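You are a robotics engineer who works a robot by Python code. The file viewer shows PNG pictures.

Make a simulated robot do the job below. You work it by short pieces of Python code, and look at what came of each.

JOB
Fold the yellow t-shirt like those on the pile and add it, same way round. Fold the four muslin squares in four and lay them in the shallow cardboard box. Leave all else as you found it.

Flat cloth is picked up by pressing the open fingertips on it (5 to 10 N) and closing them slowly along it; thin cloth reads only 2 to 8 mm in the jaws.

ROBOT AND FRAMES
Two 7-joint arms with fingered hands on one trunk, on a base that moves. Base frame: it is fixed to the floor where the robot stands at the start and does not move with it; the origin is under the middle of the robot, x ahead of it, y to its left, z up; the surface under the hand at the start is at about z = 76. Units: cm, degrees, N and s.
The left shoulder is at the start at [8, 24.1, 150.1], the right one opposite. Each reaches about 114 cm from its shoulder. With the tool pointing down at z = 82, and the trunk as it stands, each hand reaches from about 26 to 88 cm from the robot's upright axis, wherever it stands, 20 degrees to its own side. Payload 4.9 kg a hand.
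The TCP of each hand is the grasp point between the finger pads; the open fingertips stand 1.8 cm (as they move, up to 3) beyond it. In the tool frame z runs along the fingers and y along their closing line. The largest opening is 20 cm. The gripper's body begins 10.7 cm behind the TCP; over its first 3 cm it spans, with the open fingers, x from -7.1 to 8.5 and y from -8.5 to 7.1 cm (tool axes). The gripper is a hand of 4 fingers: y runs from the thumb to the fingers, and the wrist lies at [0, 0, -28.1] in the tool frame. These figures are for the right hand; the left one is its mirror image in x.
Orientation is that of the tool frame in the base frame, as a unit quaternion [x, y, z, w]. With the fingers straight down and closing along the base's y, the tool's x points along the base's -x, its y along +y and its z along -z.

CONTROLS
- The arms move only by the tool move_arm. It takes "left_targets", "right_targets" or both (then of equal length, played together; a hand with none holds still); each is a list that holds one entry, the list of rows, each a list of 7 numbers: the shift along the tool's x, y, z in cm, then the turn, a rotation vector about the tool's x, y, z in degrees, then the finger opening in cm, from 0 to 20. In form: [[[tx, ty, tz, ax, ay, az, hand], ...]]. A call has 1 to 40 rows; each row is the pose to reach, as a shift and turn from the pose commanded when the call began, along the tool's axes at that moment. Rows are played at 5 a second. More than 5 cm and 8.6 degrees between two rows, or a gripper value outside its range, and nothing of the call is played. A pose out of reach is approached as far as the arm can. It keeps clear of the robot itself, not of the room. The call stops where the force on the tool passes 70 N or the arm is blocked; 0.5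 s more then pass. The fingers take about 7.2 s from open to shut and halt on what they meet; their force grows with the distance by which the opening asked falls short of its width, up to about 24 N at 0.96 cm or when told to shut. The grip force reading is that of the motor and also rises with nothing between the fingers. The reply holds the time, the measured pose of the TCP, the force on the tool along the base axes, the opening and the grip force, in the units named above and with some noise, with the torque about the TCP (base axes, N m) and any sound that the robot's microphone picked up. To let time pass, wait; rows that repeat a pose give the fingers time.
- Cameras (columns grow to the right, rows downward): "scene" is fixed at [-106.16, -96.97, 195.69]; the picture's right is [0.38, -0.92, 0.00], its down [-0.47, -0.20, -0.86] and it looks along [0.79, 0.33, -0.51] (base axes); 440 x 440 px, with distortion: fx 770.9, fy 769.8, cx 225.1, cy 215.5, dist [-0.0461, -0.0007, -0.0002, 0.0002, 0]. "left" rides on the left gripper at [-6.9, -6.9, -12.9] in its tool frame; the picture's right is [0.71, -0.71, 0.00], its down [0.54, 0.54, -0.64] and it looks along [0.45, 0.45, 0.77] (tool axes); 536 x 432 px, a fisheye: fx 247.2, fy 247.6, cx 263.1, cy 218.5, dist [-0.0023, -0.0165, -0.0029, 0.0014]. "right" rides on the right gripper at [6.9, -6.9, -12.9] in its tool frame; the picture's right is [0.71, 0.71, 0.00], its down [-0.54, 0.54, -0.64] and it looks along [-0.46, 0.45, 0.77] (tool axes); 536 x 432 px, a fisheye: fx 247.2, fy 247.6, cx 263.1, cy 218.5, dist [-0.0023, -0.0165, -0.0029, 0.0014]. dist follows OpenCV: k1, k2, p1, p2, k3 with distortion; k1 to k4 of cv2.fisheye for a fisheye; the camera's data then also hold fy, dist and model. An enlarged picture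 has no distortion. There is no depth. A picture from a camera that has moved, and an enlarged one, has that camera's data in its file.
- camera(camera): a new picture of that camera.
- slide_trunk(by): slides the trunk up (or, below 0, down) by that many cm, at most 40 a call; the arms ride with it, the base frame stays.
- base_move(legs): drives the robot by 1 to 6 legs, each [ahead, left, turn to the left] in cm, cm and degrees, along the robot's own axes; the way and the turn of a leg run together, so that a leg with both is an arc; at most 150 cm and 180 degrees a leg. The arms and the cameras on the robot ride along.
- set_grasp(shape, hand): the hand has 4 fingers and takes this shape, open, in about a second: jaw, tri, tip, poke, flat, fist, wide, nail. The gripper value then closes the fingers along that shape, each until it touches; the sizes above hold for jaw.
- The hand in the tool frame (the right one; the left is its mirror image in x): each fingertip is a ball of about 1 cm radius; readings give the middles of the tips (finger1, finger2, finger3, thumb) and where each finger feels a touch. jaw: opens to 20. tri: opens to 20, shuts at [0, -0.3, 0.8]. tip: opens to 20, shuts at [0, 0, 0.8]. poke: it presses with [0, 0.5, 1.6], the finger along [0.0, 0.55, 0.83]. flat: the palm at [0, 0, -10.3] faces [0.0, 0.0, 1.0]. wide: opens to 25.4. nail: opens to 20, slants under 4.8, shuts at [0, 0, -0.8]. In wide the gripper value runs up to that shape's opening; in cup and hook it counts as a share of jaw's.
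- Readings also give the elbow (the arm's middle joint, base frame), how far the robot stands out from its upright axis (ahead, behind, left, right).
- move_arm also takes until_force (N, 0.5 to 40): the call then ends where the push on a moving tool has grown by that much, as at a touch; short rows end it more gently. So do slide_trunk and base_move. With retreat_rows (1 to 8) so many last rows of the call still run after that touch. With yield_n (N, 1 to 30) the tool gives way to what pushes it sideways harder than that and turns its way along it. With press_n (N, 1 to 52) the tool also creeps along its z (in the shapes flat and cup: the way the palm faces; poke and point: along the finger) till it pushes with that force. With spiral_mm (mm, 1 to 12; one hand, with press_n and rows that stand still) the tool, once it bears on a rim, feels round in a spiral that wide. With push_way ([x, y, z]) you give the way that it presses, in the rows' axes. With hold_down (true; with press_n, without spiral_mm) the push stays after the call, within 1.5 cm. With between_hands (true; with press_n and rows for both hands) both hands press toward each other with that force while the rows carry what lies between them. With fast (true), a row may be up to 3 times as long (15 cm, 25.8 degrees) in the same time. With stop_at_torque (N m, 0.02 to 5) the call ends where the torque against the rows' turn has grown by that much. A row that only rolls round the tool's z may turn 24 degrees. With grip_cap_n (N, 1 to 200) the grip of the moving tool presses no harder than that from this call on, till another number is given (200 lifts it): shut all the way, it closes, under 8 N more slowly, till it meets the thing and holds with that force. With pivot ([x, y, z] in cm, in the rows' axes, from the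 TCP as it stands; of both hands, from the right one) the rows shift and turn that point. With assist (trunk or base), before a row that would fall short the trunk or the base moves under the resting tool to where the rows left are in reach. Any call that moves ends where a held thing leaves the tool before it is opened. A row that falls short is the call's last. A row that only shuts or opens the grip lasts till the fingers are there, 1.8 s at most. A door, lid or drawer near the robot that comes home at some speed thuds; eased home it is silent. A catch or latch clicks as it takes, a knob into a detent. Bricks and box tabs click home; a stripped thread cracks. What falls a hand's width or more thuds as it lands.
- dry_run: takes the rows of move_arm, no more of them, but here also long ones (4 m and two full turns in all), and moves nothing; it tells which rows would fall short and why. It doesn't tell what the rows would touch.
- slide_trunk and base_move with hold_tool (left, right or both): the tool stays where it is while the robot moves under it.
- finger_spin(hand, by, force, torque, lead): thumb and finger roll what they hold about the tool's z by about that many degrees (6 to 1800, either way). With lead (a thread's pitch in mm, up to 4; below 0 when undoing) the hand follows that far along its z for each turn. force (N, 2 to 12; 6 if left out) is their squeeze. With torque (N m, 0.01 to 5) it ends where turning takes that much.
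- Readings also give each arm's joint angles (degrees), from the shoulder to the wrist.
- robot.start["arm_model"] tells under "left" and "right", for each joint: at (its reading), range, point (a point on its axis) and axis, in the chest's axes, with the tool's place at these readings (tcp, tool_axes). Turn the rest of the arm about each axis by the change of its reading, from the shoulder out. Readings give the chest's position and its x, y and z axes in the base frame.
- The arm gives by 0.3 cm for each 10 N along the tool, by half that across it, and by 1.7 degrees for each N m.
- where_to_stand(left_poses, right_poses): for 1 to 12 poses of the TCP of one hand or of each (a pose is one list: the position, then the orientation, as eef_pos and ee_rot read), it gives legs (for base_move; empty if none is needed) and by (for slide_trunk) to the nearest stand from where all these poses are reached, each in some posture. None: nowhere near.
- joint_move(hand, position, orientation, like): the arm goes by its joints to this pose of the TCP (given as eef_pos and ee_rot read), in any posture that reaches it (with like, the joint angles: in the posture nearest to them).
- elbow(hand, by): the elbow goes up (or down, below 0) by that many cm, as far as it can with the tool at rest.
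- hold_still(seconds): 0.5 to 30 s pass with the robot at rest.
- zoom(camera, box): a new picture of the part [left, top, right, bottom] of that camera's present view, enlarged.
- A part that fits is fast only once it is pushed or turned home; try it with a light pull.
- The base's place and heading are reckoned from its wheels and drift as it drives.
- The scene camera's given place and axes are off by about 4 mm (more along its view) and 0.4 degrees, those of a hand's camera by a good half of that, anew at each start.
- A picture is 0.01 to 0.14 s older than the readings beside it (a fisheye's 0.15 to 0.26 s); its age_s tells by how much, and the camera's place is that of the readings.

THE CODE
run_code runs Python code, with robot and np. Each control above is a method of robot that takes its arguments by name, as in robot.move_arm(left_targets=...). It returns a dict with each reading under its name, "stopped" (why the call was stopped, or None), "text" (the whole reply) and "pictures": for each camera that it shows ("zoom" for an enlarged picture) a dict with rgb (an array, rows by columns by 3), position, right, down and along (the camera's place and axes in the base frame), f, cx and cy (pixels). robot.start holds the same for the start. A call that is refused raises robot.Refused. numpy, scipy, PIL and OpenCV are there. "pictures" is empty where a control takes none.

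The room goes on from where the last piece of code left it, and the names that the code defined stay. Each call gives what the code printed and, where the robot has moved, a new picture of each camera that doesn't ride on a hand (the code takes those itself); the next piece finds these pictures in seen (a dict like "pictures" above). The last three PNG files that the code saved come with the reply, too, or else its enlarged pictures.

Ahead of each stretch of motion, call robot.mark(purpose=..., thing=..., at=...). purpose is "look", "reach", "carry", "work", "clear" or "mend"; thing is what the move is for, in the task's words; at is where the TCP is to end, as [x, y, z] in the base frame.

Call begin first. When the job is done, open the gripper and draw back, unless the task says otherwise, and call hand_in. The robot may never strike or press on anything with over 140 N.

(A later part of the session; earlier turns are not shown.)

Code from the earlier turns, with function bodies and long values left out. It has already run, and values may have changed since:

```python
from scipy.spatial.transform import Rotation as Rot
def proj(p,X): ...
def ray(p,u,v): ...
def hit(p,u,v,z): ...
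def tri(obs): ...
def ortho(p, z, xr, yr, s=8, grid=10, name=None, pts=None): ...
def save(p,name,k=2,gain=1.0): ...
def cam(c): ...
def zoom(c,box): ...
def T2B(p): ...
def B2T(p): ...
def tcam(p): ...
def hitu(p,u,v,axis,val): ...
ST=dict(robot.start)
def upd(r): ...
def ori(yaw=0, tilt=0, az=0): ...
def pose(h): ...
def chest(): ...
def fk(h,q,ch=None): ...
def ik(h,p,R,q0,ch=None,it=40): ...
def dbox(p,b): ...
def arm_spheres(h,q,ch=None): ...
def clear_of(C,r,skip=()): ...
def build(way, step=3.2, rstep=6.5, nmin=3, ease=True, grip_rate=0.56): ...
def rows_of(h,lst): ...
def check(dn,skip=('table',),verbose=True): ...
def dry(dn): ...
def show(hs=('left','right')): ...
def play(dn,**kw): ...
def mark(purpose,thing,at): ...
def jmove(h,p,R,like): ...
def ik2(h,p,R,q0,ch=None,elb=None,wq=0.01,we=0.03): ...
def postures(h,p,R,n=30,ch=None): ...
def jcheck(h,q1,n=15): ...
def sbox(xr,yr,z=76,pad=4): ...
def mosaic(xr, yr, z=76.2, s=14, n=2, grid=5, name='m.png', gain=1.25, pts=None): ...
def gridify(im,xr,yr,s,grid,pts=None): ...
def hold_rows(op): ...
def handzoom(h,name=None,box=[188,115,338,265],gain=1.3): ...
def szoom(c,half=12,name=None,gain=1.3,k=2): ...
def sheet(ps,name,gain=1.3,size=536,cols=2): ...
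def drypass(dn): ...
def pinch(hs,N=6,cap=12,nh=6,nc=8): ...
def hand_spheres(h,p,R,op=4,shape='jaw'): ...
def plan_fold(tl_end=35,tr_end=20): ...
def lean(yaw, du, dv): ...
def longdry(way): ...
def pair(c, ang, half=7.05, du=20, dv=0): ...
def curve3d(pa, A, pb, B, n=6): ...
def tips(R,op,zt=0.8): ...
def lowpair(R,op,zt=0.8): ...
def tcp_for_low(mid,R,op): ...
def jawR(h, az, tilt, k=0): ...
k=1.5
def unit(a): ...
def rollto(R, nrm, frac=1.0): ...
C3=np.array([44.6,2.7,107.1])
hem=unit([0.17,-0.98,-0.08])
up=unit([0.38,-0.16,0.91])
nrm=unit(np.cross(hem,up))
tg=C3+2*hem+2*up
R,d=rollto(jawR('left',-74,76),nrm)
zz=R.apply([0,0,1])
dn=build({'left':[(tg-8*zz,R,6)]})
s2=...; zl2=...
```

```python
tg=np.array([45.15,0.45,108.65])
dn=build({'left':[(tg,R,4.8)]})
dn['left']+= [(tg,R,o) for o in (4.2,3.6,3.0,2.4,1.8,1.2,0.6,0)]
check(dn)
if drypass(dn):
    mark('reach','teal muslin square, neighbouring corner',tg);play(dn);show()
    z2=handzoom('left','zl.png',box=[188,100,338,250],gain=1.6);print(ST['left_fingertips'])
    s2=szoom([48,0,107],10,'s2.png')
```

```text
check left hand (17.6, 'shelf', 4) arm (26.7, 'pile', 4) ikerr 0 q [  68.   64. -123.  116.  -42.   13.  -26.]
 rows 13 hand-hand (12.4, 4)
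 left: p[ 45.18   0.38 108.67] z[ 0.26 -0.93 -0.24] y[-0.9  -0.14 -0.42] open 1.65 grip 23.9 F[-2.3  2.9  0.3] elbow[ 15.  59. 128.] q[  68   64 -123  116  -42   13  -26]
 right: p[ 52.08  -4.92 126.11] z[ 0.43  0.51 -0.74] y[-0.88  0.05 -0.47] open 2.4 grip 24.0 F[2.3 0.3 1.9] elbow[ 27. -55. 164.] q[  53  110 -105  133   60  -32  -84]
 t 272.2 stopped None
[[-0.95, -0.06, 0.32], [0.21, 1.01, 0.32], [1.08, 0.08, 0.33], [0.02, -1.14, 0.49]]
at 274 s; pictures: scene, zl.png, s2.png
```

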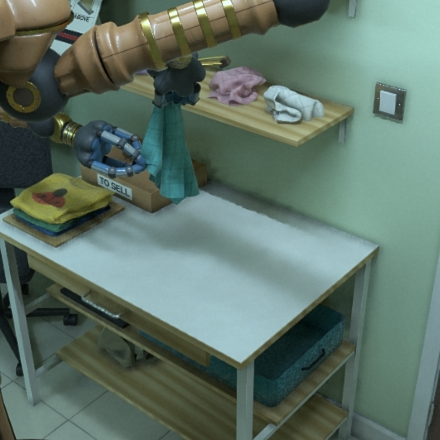

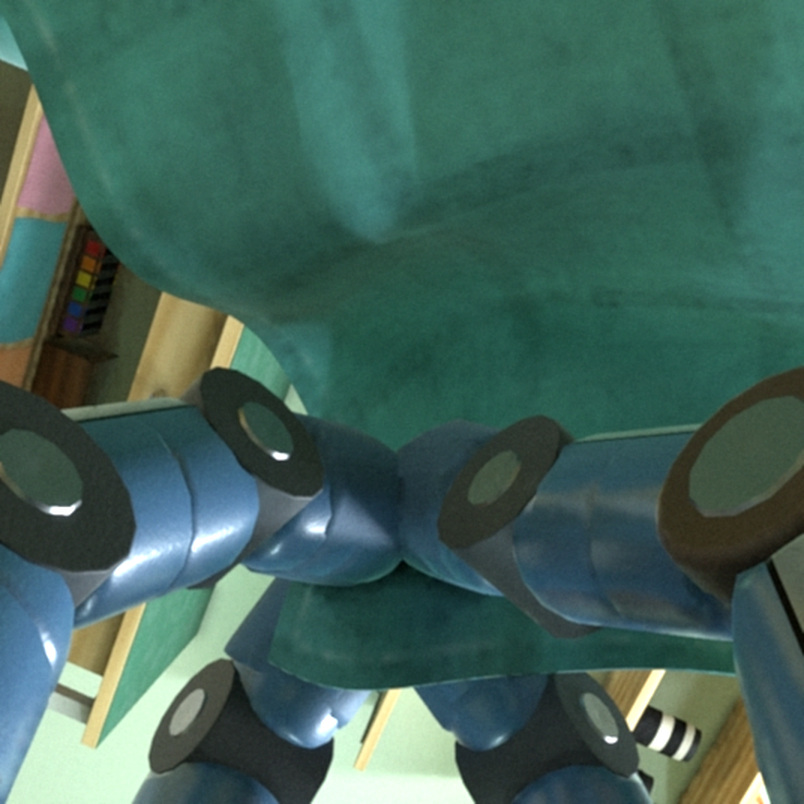

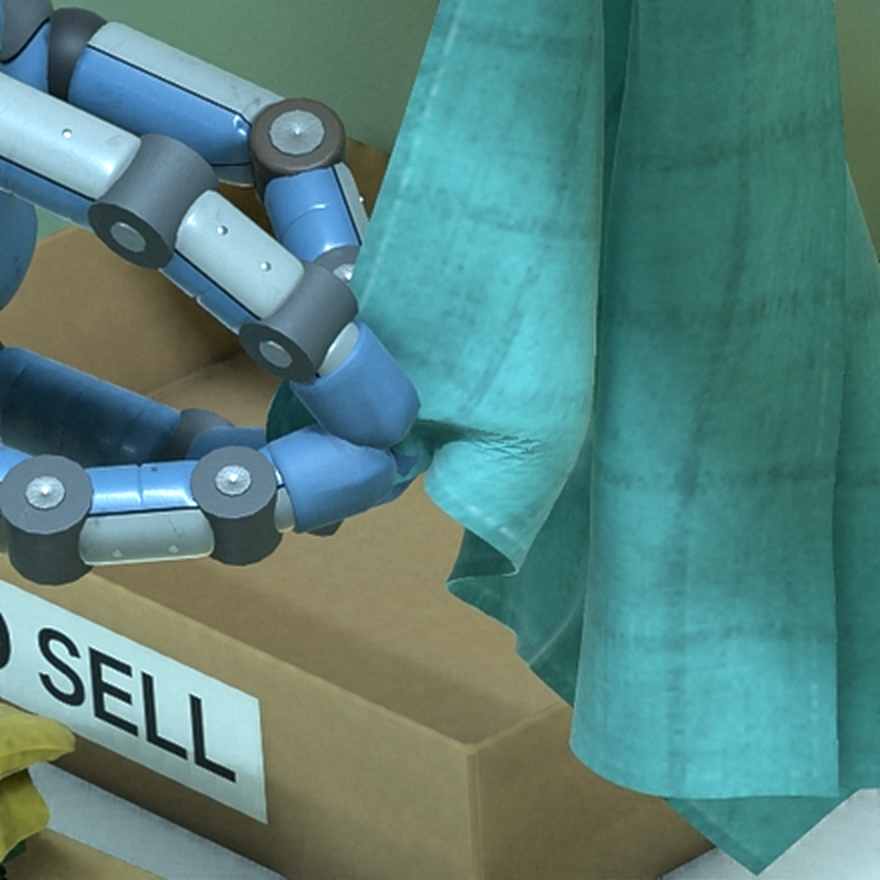

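```python
def hold2(u,z,du,dv=15,vc=0,half=12,yr=135,yl=45):
    return ((u,vc+half,z),lean(yl,du,-dv),0),((u,vc-half,z),lean(yr,du,dv),0)
def way2(L): return {'left':[a[0] for a in L],'right':[a[1] for a in L]}
mid=(((46,7,111),jawR('left',-60,52),0),((50,-10,119),jawR('right',52,38),0))
for du,dv in [(25,15),(35,15),(35,25),(15,20)]:
    L=[mid,hold2(48,111,du,dv)]
    dn=build(way2(L));print(du,dv);check(dn);print(drypass(dn))
    L2=L+[hold2(62,91,du,dv),hold2(49,79.5,45,dv)]
    print(longdry(way2(L2))[:300])
```

```text
25 15
 check left hand (17.3, 'shelf', 1) arm (27.8, 'shelf', 0) ikerr 0.5 q [  26.  123. -143.  134.   23.  -31.  -77.]
 check right hand (17.2, 'shelf', 5) arm (26.1, 'upshelf', 0) ikerr 0 q [  43.  110. -127.  134.   39.  -41. -108.]
 rows 14 hand-hand (12.7, 1)
True
every row is in reach
left fingertips at the last pose, as now bent (base frame): [[51.5, -2.0, 79.6], [50.4, -1.8, 78.5], [49.8, -3.0, 78.7], [51.0, -3.3, 79.8]]
right fingertips at the last pose, as now bent (base frame): [[44.1, -26.2, 79.8], [43.1, -25.8, 78.7], [43.4, -24.5, 79.0], [44.5, -24.8
35 15
 check left hand (17.3, 'shelf', 1) arm (27.8, 'shelf', 0) ikerr 0 q [  24.  120. -146.  138.   10.  -47.  -68.]
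 check right hand (17.3, 'shelf', 5) arm (26.1, 'upshelf', 0) ikerr 0 q [  46.  102. -127.  138.   22.  -54. -102.]
 rows 15 hand-hand (12.7, 1)
True
every row is in reach
left fingertips at the last pose, as now bent (base frame): [[51.5, -2.0, 79.6], [50.4, -1.8, 78.5], [49.8, -3.0, 78.7], [51.0, -3.3, 79.8]]
right fingertips at the last pose, as now bent (base frame): [[44.1, -26.2, 79.8], [43.1, -25.8, 78.7], [43.4, -24.5, 79.0], [44.5, -24.8
35 25
 check left hand (17.3, 'shelf', 1) arm (27.8, 'shelf', 0) ikerr 0 q [  32.  117. -146.  137.   -8.  -42.  -60.]
 check right hand (17.3, 'shelf', 5) arm (26.1, 'upshelf', 0) ikerr 0 q [  55.   97. -126.  137.   16.  -43. -106.]
 rows 14 hand-hand (12.7, 1)
True
every row is in reach
left fingertips at the last pose, as now bent (base frame): [[51.5, -2.0, 79.5], [50.4, -1.9, 78.4], [49.8, -3.1, 78.9], [51.0, -3.2, 80.0]]
right fingertips at the last pose, as now bent (base frame): [[44.2, -26.2, 79.7], [43.1, -25.7, 78.6], [43.3, -24.4, 79.1], [44.5, -24.8
15 20
 check left hand (16.7, 'shelf', 11) arm (26.9, 'upshelf', 12) ikerr 3.2 q [  26.  123. -146.  128.   29.  -12.  -82.]
 check right hand (16.7, 'shelf', 12) arm (26.1, 'upshelf', 0) ikerr 0 q [  40.  117. -133.  128.   57.  -21. -119.]
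 rows 13 hand-hand (12.7, 0)
True
every row is in reach
left fingertips at the last pose, as now bent (base frame): [[51.5, -2.0, 79.5], [50.4, -1.9, 78.4], [49.8, -3.0, 78.8], [51.0, -3.3, 79.9]]
right fingertips at the last pose, as now bent (base frame): [[44.2, -26.2, 79.8], [43.1, -25.7, 78.6], [43.3, -24.5, 79.1], [44.5, -24.8
at 274 s; pictures: scene
```

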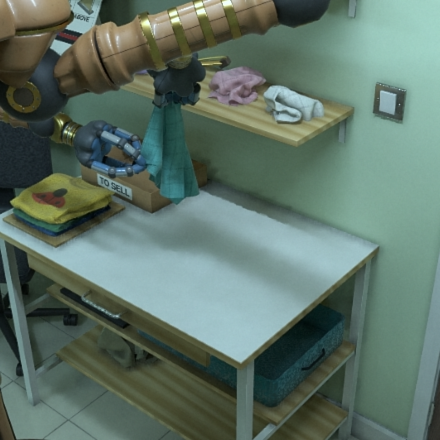

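```python
dn=build(way2([mid,hold2(48,111,30,18)]));check(dn)
if drypass(dn):
    mark('work','teal muslin square, spread it',(48,-12,111));play(dn);show()
    s2=szoom([48,0,98],22,'s2.png')
    l1=tcam(cam('left'));save(l1,'l.png',1.5,1.3);r1=tcam(cam('right'));save(r1,'r.png',1.5,1.3)
```

```text
check left hand (17.3, 'shelf', 1) arm (27.8, 'shelf', 0) ikerr 0 q [  26.  122. -146.  136.    8.  -37.  -66.]
 check right hand (17.3, 'shelf', 5) arm (26.1, 'upshelf', 0) ikerr 0 q [  47.  104. -126.  136.   28.  -44. -105.]
 rows 14 hand-hand (12.7, 1)
 left: p[ 47.89  12.03 110.91] z[ 0.49 -0.29 -0.82] y[-0.56  0.62 -0.56] open 1.62 grip 23.4 F[-1.5  1.8 -0.6] elbow[ 34.  41. 170.] q[  28  121 -145  137    8  -38  -68]
 right: p[ 47.98 -12.01 111.02] z[ 0.49  0.29 -0.82] y[-0.56 -0.62 -0.55] open 2.37 grip 24.3 F[ 0.3 -1.   1.4] elbow[ 30. -53. 159.] q[  47  105 -126  137   28  -46 -104]
 t 277.6 stopped None
at 278 s; pictures: scene, s2.png, l.png, r.png
```

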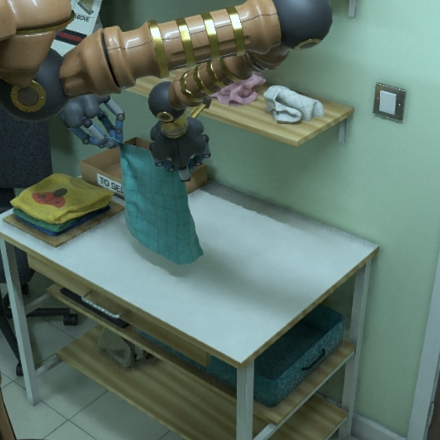

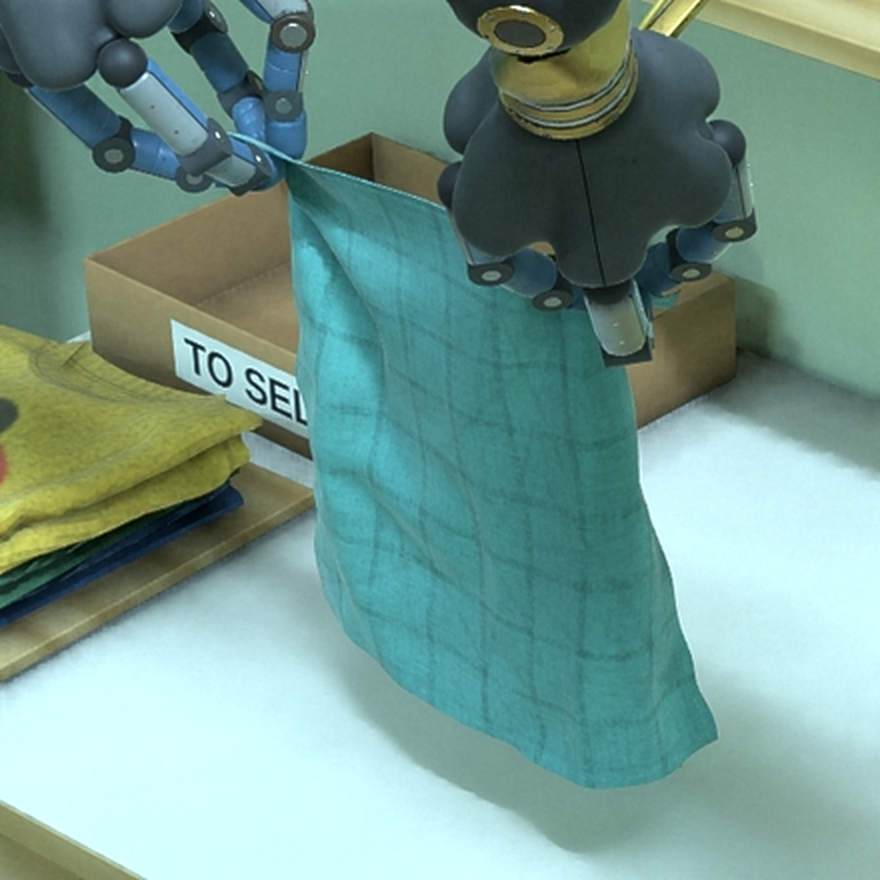

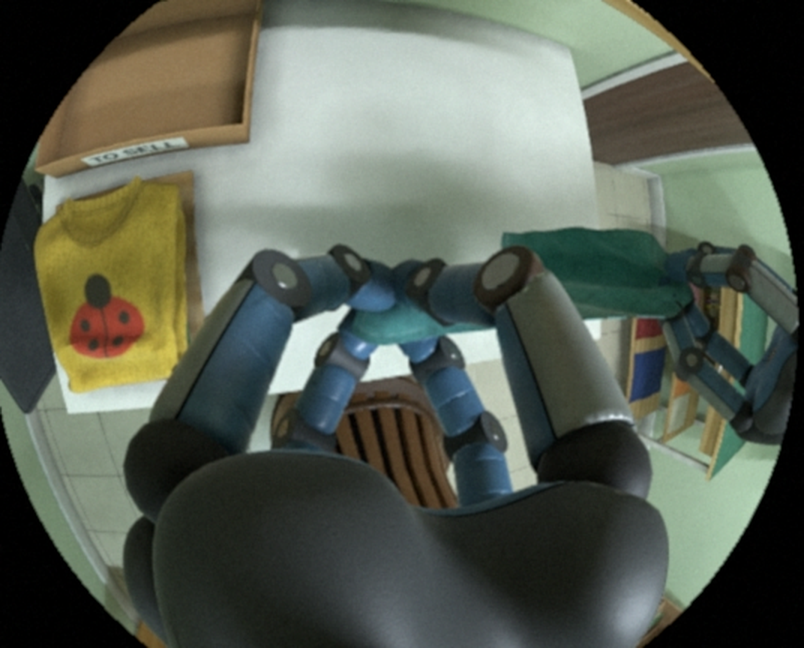

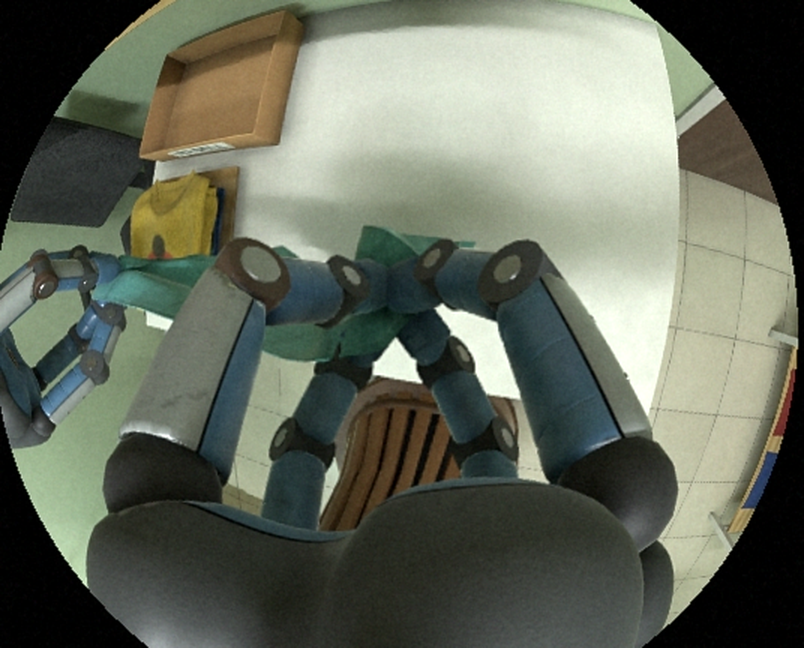

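```python
print(tri([(s2,718/2,738/2),(l1,503/1.5,234/1.5)]),tri([(s2,718/2,738/2),(r1,475/1.5,243/1.5)]))
zr=handzoom('right','zr.png',box=[60,100,260,300],gain=1.5)
zl=handzoom('left','zl.png',box=[150,90,350,290],gain=1.5)
s3=szoom([48,8,88],9,'s3.png')
```

```text
(array([ 53.05, -13.01,  82.89]), [0.29, 0.29]) (array([ 52.98, -13.1 ,  83.14]), [0.24, 0.24])
at 278 s; pictures: zr.png, zl.png, s3.png
```

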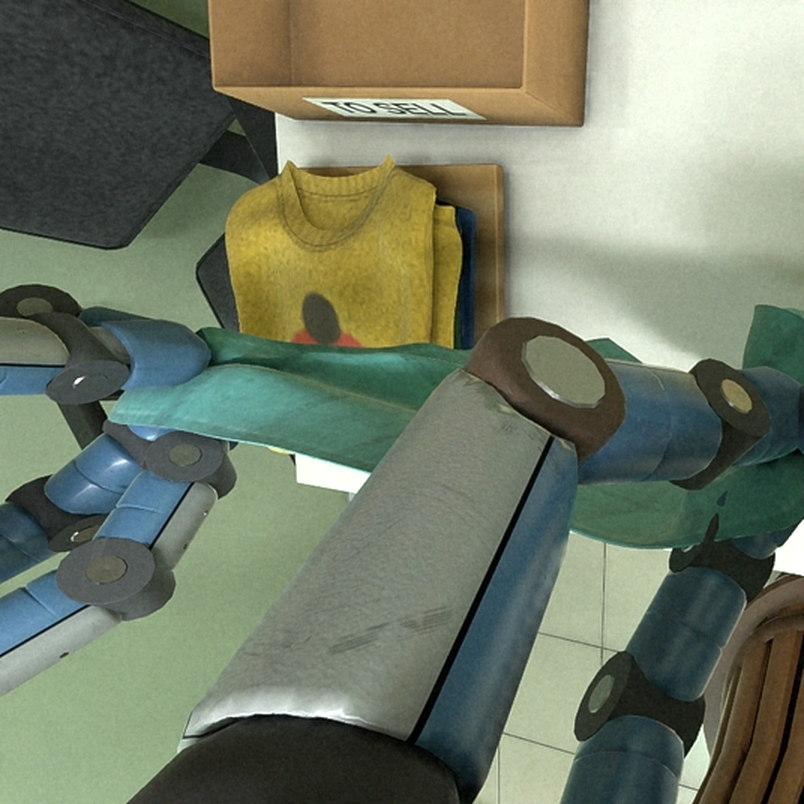

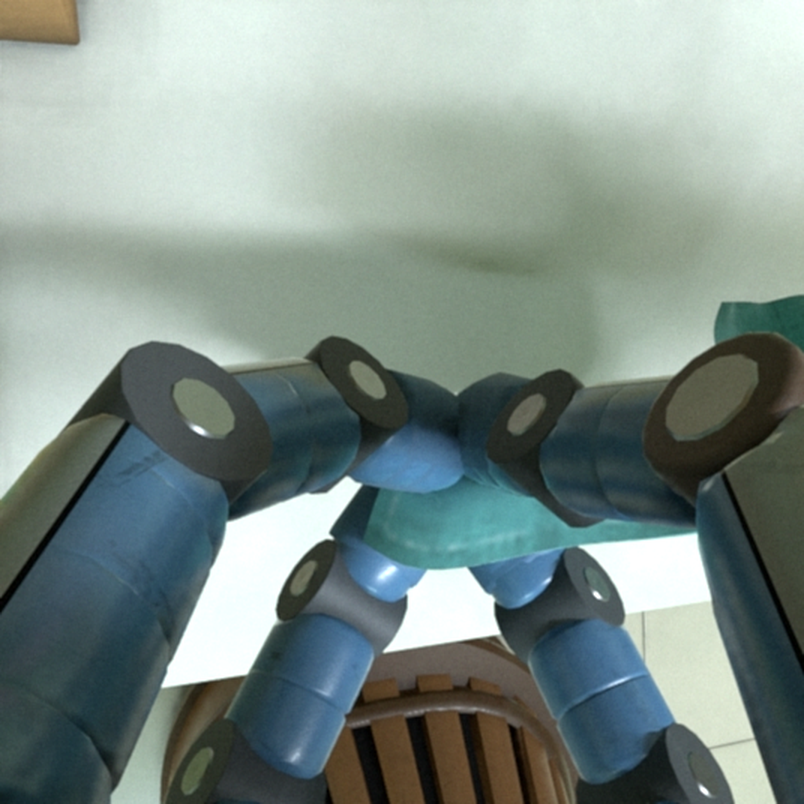

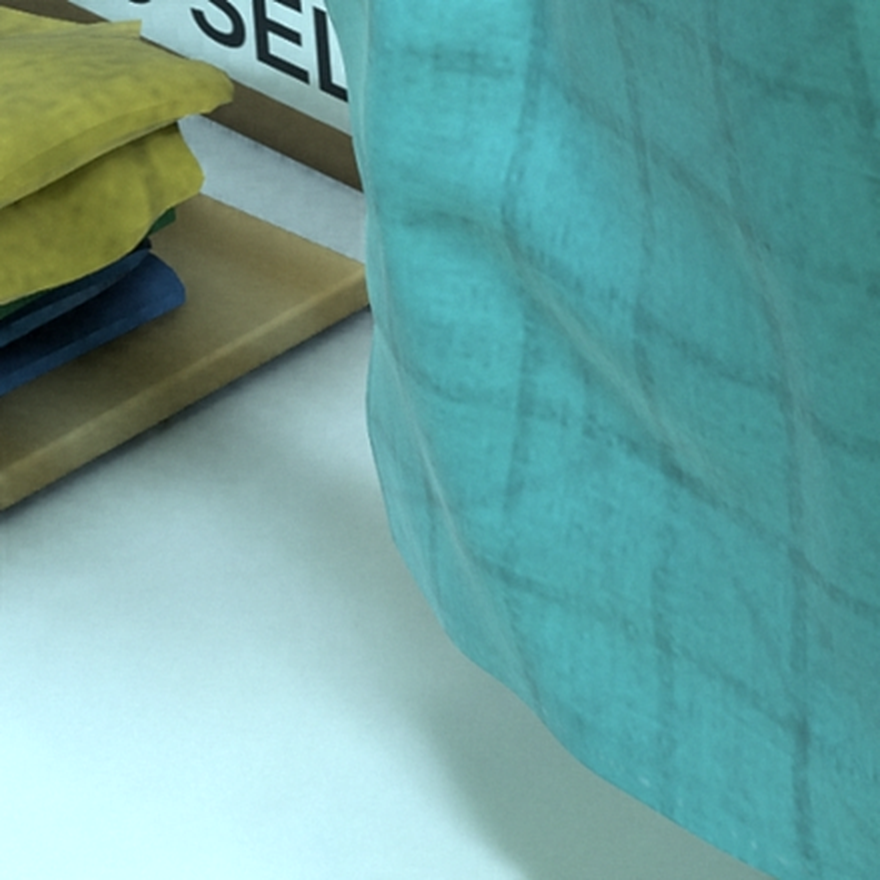

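```python
L=[hold2(48.5,105.5,30,18,half=11.9),hold2(56,100,33,18,half=11.9),hold2(64.5,90.5,38,18,half=11.9)]
dn=build(way2(L),step=2.4);check(dn)
if drypass(dn):
    mark('work','teal muslin square, lay its lower half',(64.5,-12,90.5));play(dn);show()
    s2=szoom([55,0,82],22,'s2.png')
    l1=tcam(cam('left'));save(l1,'l.png',1.5,1.3);r1=tcam(cam('right'));save(r1,'r.png',1.5,1.3)
```

```text
check left hand (6.2, 'shelf', 11) arm (17.9, 'shelf', 13) ikerr 0 q [  25.   89. -146.   97.   -2.  -33.  -77.]
 check right hand (6.2, 'shelf', 11) arm (17.9, 'shelf', 13) ikerr 0 q [  39.   79. -132.   98.    9.  -34. -108.]
 rows 14 hand-hand (15.2, 11)
 left: p[64.6  11.84 90.56] z[ 0.61 -0.29 -0.74] y[-0.48  0.6  -0.63] open 1.62 grip 23.5 F[-2.5  2.7  1.9] elbow[ 36.  47. 141.] q[  34   83 -137   98    5  -34  -96]
 right: p[ 64.46 -11.86  90.49] z[ 0.6   0.29 -0.74] y[-0.49 -0.6  -0.63] open 2.34 grip 24.3 F[ 0.7 -0.2  0.1] elbow[ 34. -49. 139.] q[  39   79 -132   99    9  -34 -107]
 t 281.1 stopped None
at 282 s; pictures: scene, s2.png, l.png, r.png
```

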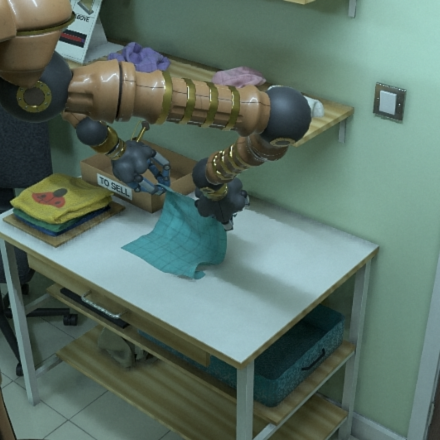

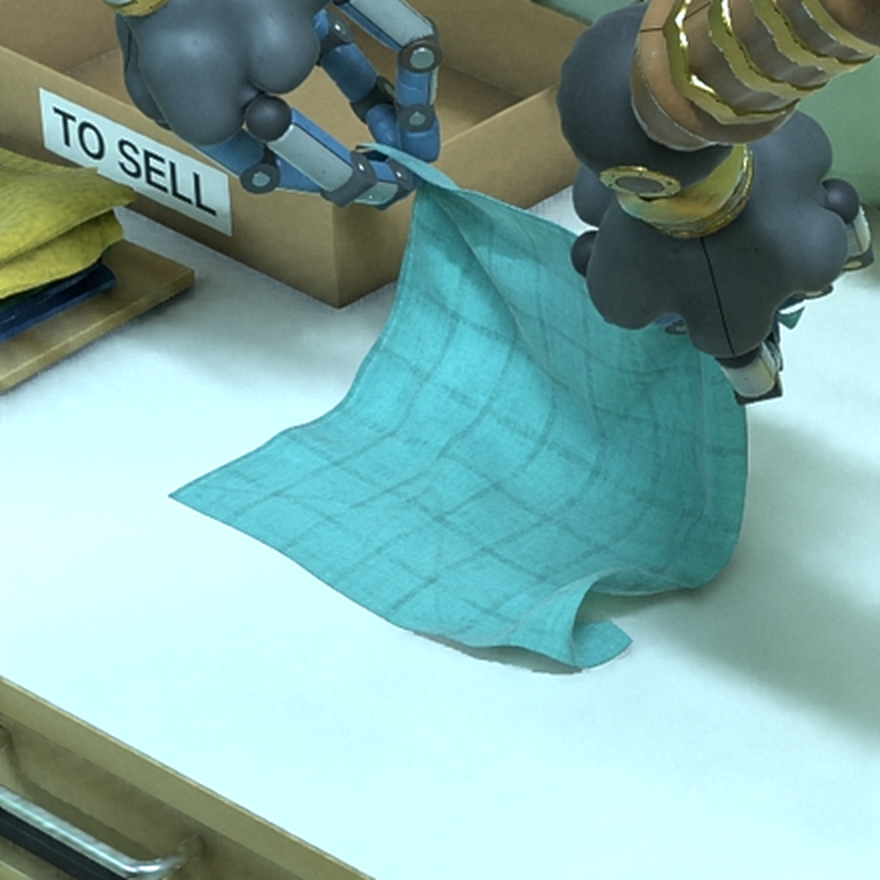

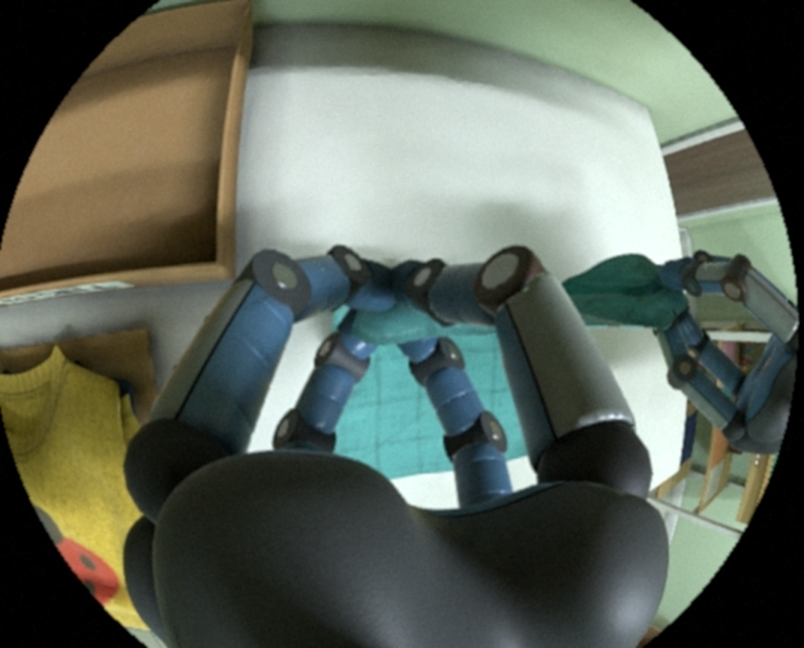

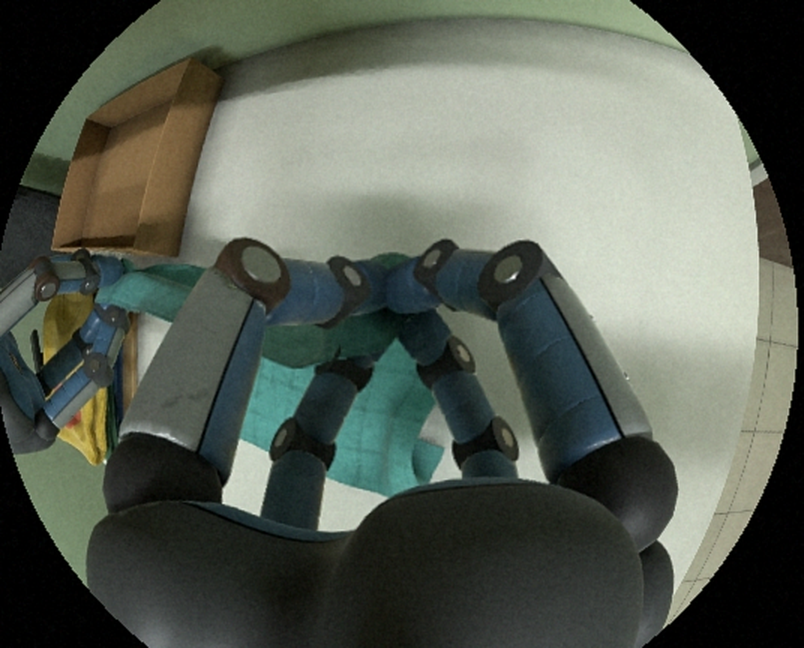

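```python
L=[hold2(72,91,46,16,half=11.9,vc=-0.5)]
dn=build(way2(L),step=2.4);res,hh=check(dn)
if drypass(dn) and min(res[h][0][0] for h in res)>2:
    mark('mend','teal muslin square, unroll its corner',(72,-12,91));play(dn);show()
    s2=szoom([60,0,82],22,'s2.png')
```

```text
check left hand (4.6, 'shelf', 4) arm (13.7, 'shelf', 5) ikerr 0 q [  30.   79. -134.   88.    1.  -35.  -96.]
 check right hand (4.6, 'shelf', 4) arm (13.7, 'shelf', 5) ikerr 0 q [  36.   75. -129.   88.    2.  -34. -107.]
 rows 6 hand-hand (14.7, 5)
 left: p[71.98 11.42 90.96] z[ 0.71 -0.24 -0.66] y[-0.43  0.6  -0.67] open 1.62 grip 24.6 F[-2.6  2.4  0.9] elbow[ 36.  45. 138.] q[  32   77 -131   89    2  -36 -101]
 right: p[ 71.99 -12.35  90.88] z[ 0.71  0.25 -0.66] y[-0.42 -0.6  -0.68] open 2.31 grip 24.1 F[ 0.6 -2.5  1.7] elbow[ 34. -46. 136.] q[  36   75 -129   89    2  -35 -106]
 t 283.4 stopped None
at 283 s; pictures: scene, s2.png
```

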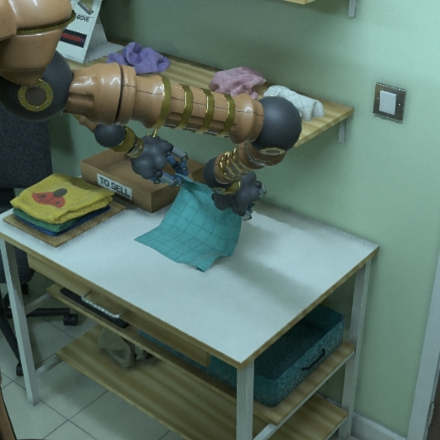

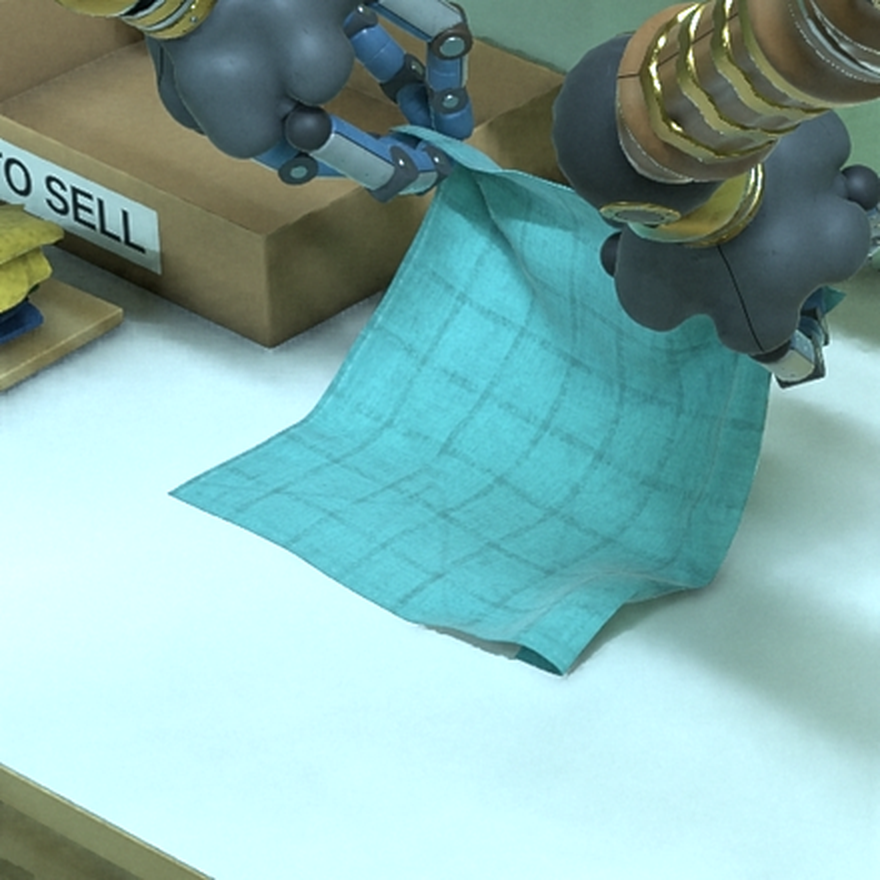

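```python
for a in [(170,494),(565,675),(420,624),(520,657),(712,588),(303,422)]: print(a,hit(s2,a[0]/2,a[1]/2,76.3).round(1))
c=hit(s2,565/2,650/2,77)
s3=szoom(c,7,'s3.png')
r1=tcam(cam('right'));uv=proj(r1,[c])[0];print(uv)
zr=handzoom('right','zr.png',box=[int(uv[0]-60),int(uv[1]-80),int(uv[0]+60),int(uv[1]+40)],gain=1.3)
```

```text
(170, 494) [54.2 13.9 76.3]
(565, 675) [ 54.6 -12.4  76.3]
(420, 624) [53.4 -4.1 76.3]
(520, 657) [54.3 -9.8 76.3]
(712, 588) [ 64.9 -13.3  76.3]
(303, 422) [63.7 13.4 76.3]
[272.14510569 353.21845162]
at 283 s; pictures: s3.png, zr.png
```

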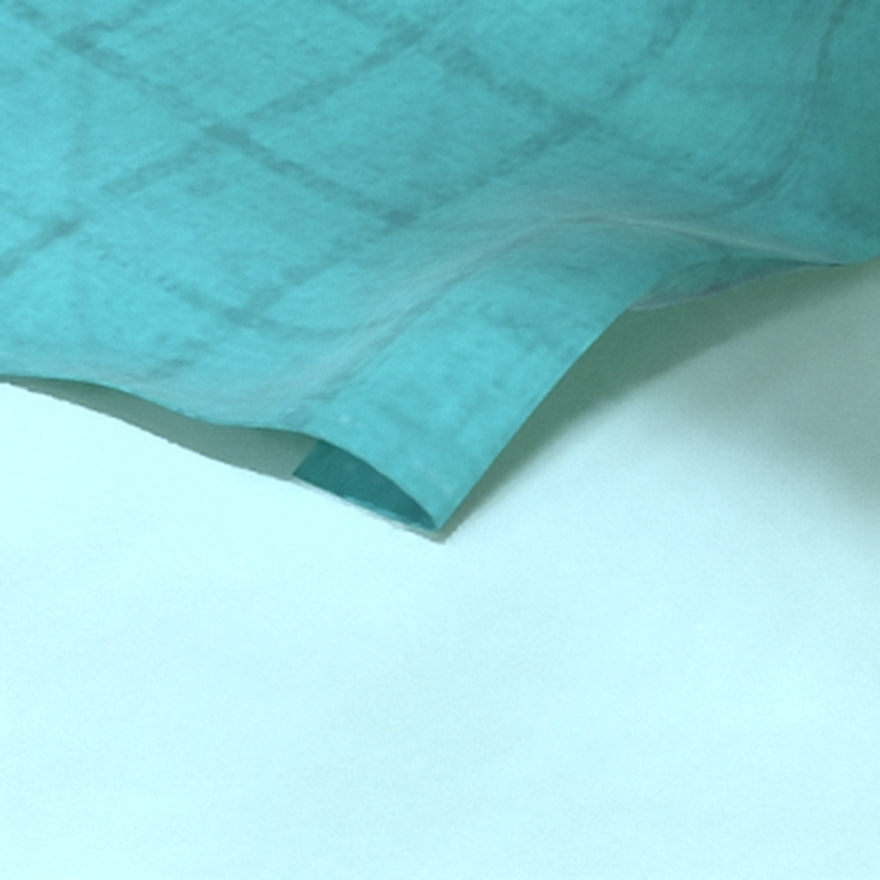

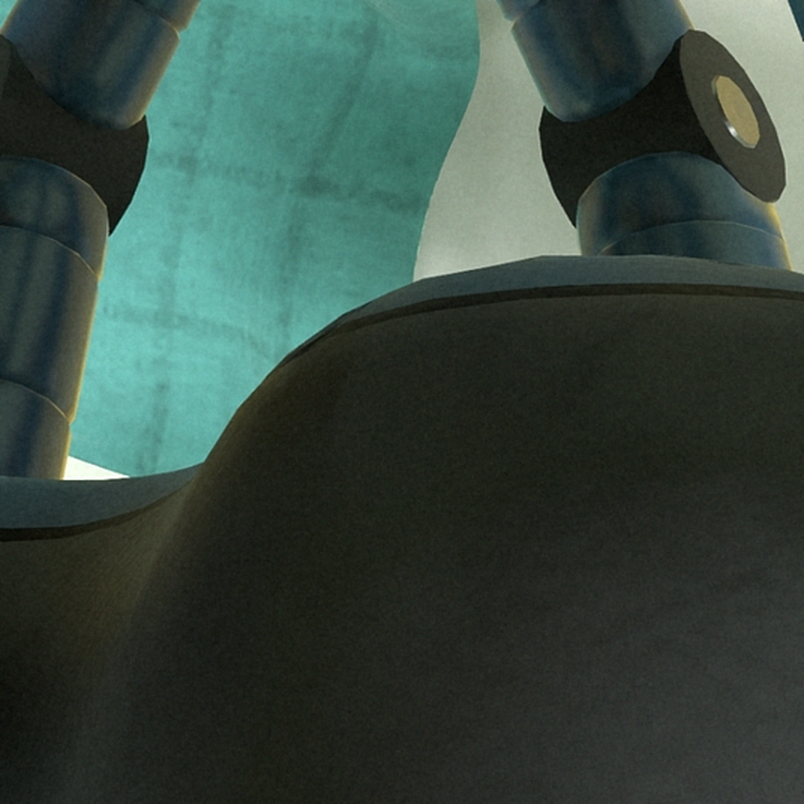

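```python
L=[hold2(73.5,91,48,14,half=11.9,vc=5)]
dn=build(way2(L),step=2.4);res,hh=check(dn)
if drypass(dn) and min(res[h][0][0] for h in res)>2:
    mark('mend','teal muslin square, unroll its corner',(73.5,-7,91));play(dn);show()
    s2=szoom([60,3,82],22,'s2.png')
```

```text
check left hand (4.5, 'shelf', 3) arm (13.0, 'shelf', 4) ikerr 0 q [  36.   77. -132.   86.   -2.  -34. -101.]
 check right hand (4.5, 'shelf', 4) arm (13.0, 'shelf', 4) ikerr 0 q [  29.   73. -127.   85.    4.  -39. -107.]
 rows 5 hand-hand (14.5, 4)
 left: p[73.45 16.89 91.1 ] z[ 0.74 -0.22 -0.64] y[-0.4   0.62 -0.67] open 1.62 grip 24.1 F[-2.1  3.1 -0.6] elbow[ 34.  48. 137.] q[  37   78 -132   88   -2  -34 -101]
 right: p[73.54 -7.02 91.11] z[ 0.74  0.21 -0.64] y[-0.4  -0.62 -0.67] open 2.31 grip 24.1 F[ 1.6 -1.2  0.7] elbow[ 36. -42. 134.] q[  30   73 -126   86    3  -40 -108]
 t 285.6 stopped None
at 286 s; pictures: scene, s2.png
```

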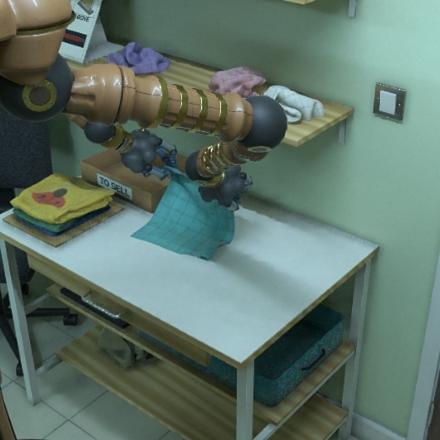

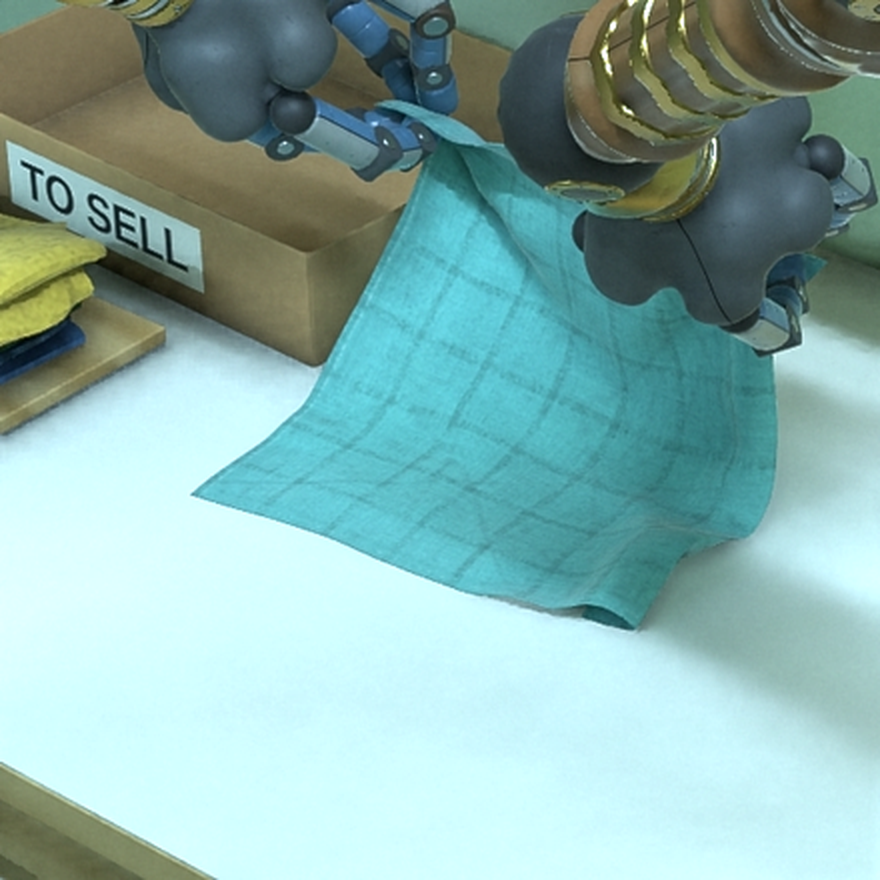

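```python
for du,u in [(-8,46),(0,46),(-8,50),(-15,48)]:
    L=[hold2(62,96,32,16,half=11.9,vc=2),hold2(53,104,12,16,half=11.9,vc=0),hold2(u,107.5,du,16,half=11.9,vc=0)]
    dn=build(way2(L));print(du,u);res,hh=check(dn);print(drypass(dn))
```

```text
-8 46
 check left hand (3.1, 'shelf', 2) arm (13.6, 'shelf', 0) ikerr 0 q [  35.  108. -128.  113.  116.  -38. -171.]
 check right hand (3.1, 'shelf', 2) arm (13.7, 'shelf', 0) ikerr 0 q [  39.  106. -126.  113.  113.  -40. -171.]
 rows 13 hand-hand (14.6, 0)
True
0 46
 check left hand (3.1, 'shelf', 2) arm (13.6, 'shelf', 0) ikerr 0.1 q [  29.  118. -139.  119.  109.  -21. -161.]
 check right hand (3.1, 'shelf', 2) arm (13.6, 'shelf', 0) ikerr 0 q [  31.  117. -139.  120.  109.  -21. -163.]
 rows 13 hand-hand (14.6, 0)
True
-8 50
 check left hand (3.1, 'shelf', 2) arm (13.6, 'shelf', 0) ikerr 0.1 q [  39.  100. -119.  106.  110.  -50. -171.]
 check right hand (3.1, 'shelf', 2) arm (13.7, 'shelf', 0) ikerr 0.2 q [  42.   97. -117.  107.  107.  -53. -171.]
 rows 13 hand-hand (14.6, 0)
True
-15 48
 check left hand (3.1, 'shelf', 2) arm (13.7, 'shelf', 0) ikerr 0.2 q [  42.   90. -111.  104.  107.  -64. -171.]
 check right hand (3.1, 'shelf', 2) arm (13.7, 'shelf', 0) ikerr 0.4 q [  45.   87. -108.  104.  105.  -68. -171.]
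 rows 14 hand-hand (14.6, 0)
True
at 286 s; pictures: scene
```

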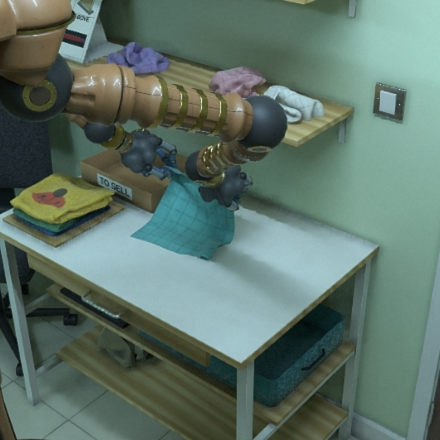

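```python
L=[hold2(62,95,35,15,half=11.9,vc=2,yr=130,yl=50),hold2(52,103,15,15,half=11.9,vc=0,yr=123,yl=57),hold2(45,108,2,15,half=11.9,vc=0,yr=118,yl=62)]
dn=build(way2(L));res,hh=check(dn)
if drypass(dn) and min(res[h][0][0] for h in res)>2:
    mark('mend','teal muslin square, lift it to free its corner',(45,-12,108));play(dn);show()
    s2=szoom([47,0,92],22,'s2.png')
    l1=tcam(cam('left'));save(l1,'l.png',1.5,1.3);r1=tcam(cam('right'));save(r1,'r.png',1.5,1.3)
```

```text
check left hand (3.7, 'shelf', 1) arm (13.8, 'shelf', 0) ikerr 0 q [  25.  122. -143.  123.  103.  -16. -135.]
 check right hand (3.7, 'shelf', 1) arm (13.8, 'shelf', 0) ikerr 0 q [  35.  115. -133.  123.   94.  -26. -133.]
 rows 13 hand-hand (13.7, 12)
 left: p[ 45.02  11.77 107.94] z[ 0.04 -0.25 -0.97] y[-0.88  0.45 -0.15] open 1.59 grip 23.8 F[-0.7  0.6 -0.4] elbow[ 33.  51. 160.] q[  42  106 -123  123   86  -40 -130]
 right: p[ 44.96 -11.88 108.01] z[ 0.03  0.26 -0.96] y[-0.88 -0.45 -0.15] open 2.25 grip 24.2 F[0.2 0.4 2.5] elbow[ 32. -51. 159.] q[  44  104 -122  123   87  -41 -132]
 t 289.4 stopped None
at 292 s; pictures: scene, s2.png, l.png, r.png
```

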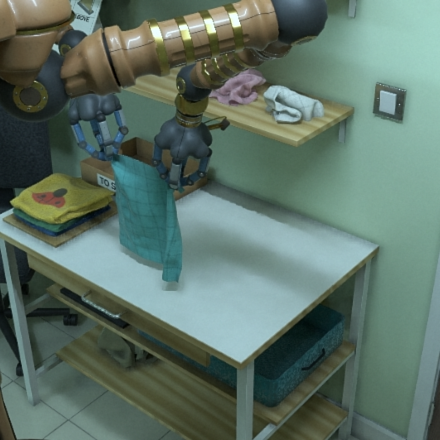

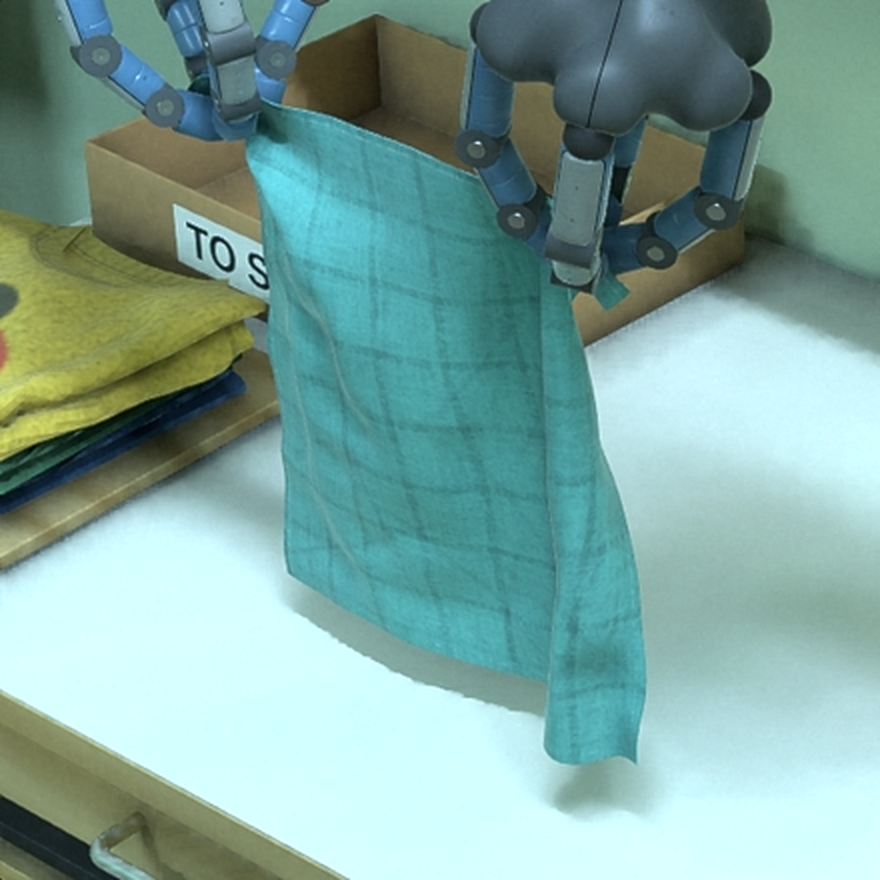

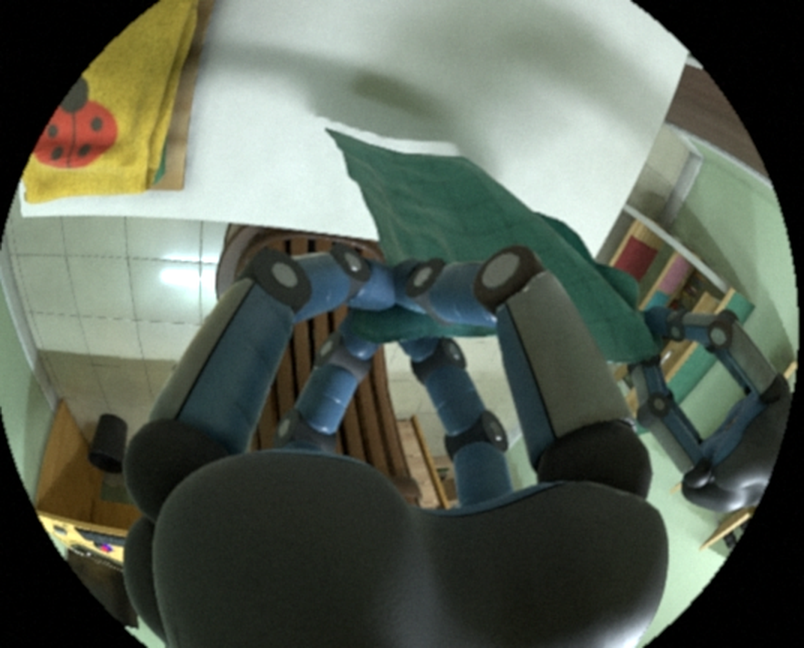

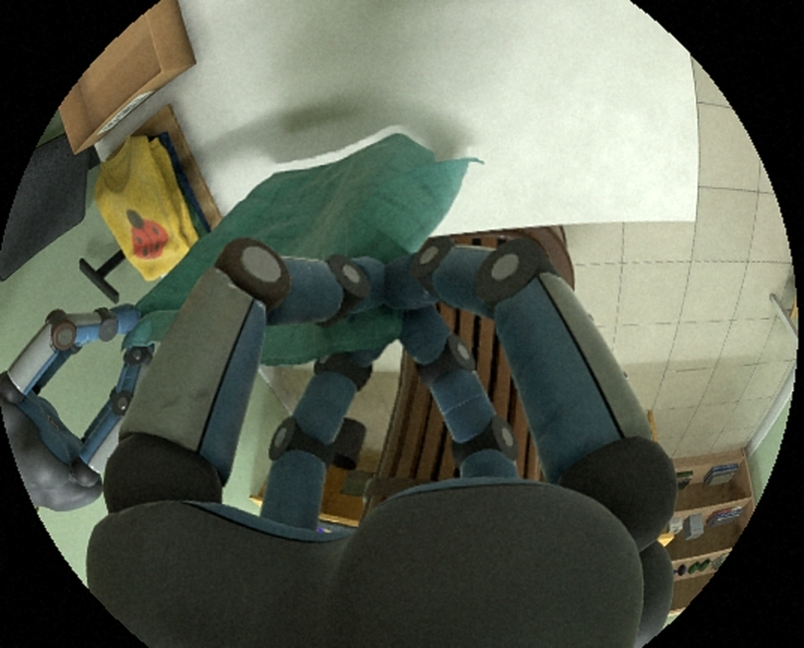

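```python
print(tri([(s2,637/2,765/2),(r1,484/1.5,161/1.5)]),tri([(s2,288/2,572/2),(l1,326/1.5,129/1.5),(r1,275/1.5,173/1.5)]))
print(tri([(s2,546/2,748/2),(r1,437/1.5,158/1.5)]), tri([(s2,545/2,680/2),(r1,398/1.5,133/1.5)]))
print(tri([(s2,628/2,292/2),(r1,362/1.5,226/1.5)]))
zr=handzoom('right','zr.png',box=[200,60,360,220],gain=1.4)
s3=szoom([45,-12,106],7,'s3.png')
```

```text
(array([ 43.7 , -14.59,  80.62]), [0.65, 0.65]) (array([47.32, 12.52, 78.98]), [0.09, 0.17, 0.22])
(array([44.11, -8.78, 78.68]), [0.13, 0.13]) (array([48.02, -5.29, 79.19]), [0.05, 0.05])
(array([ 48.05, -10.93, 104.45]), [0.88, 0.88])
at 293 s; pictures: zr.png, s3.png
```

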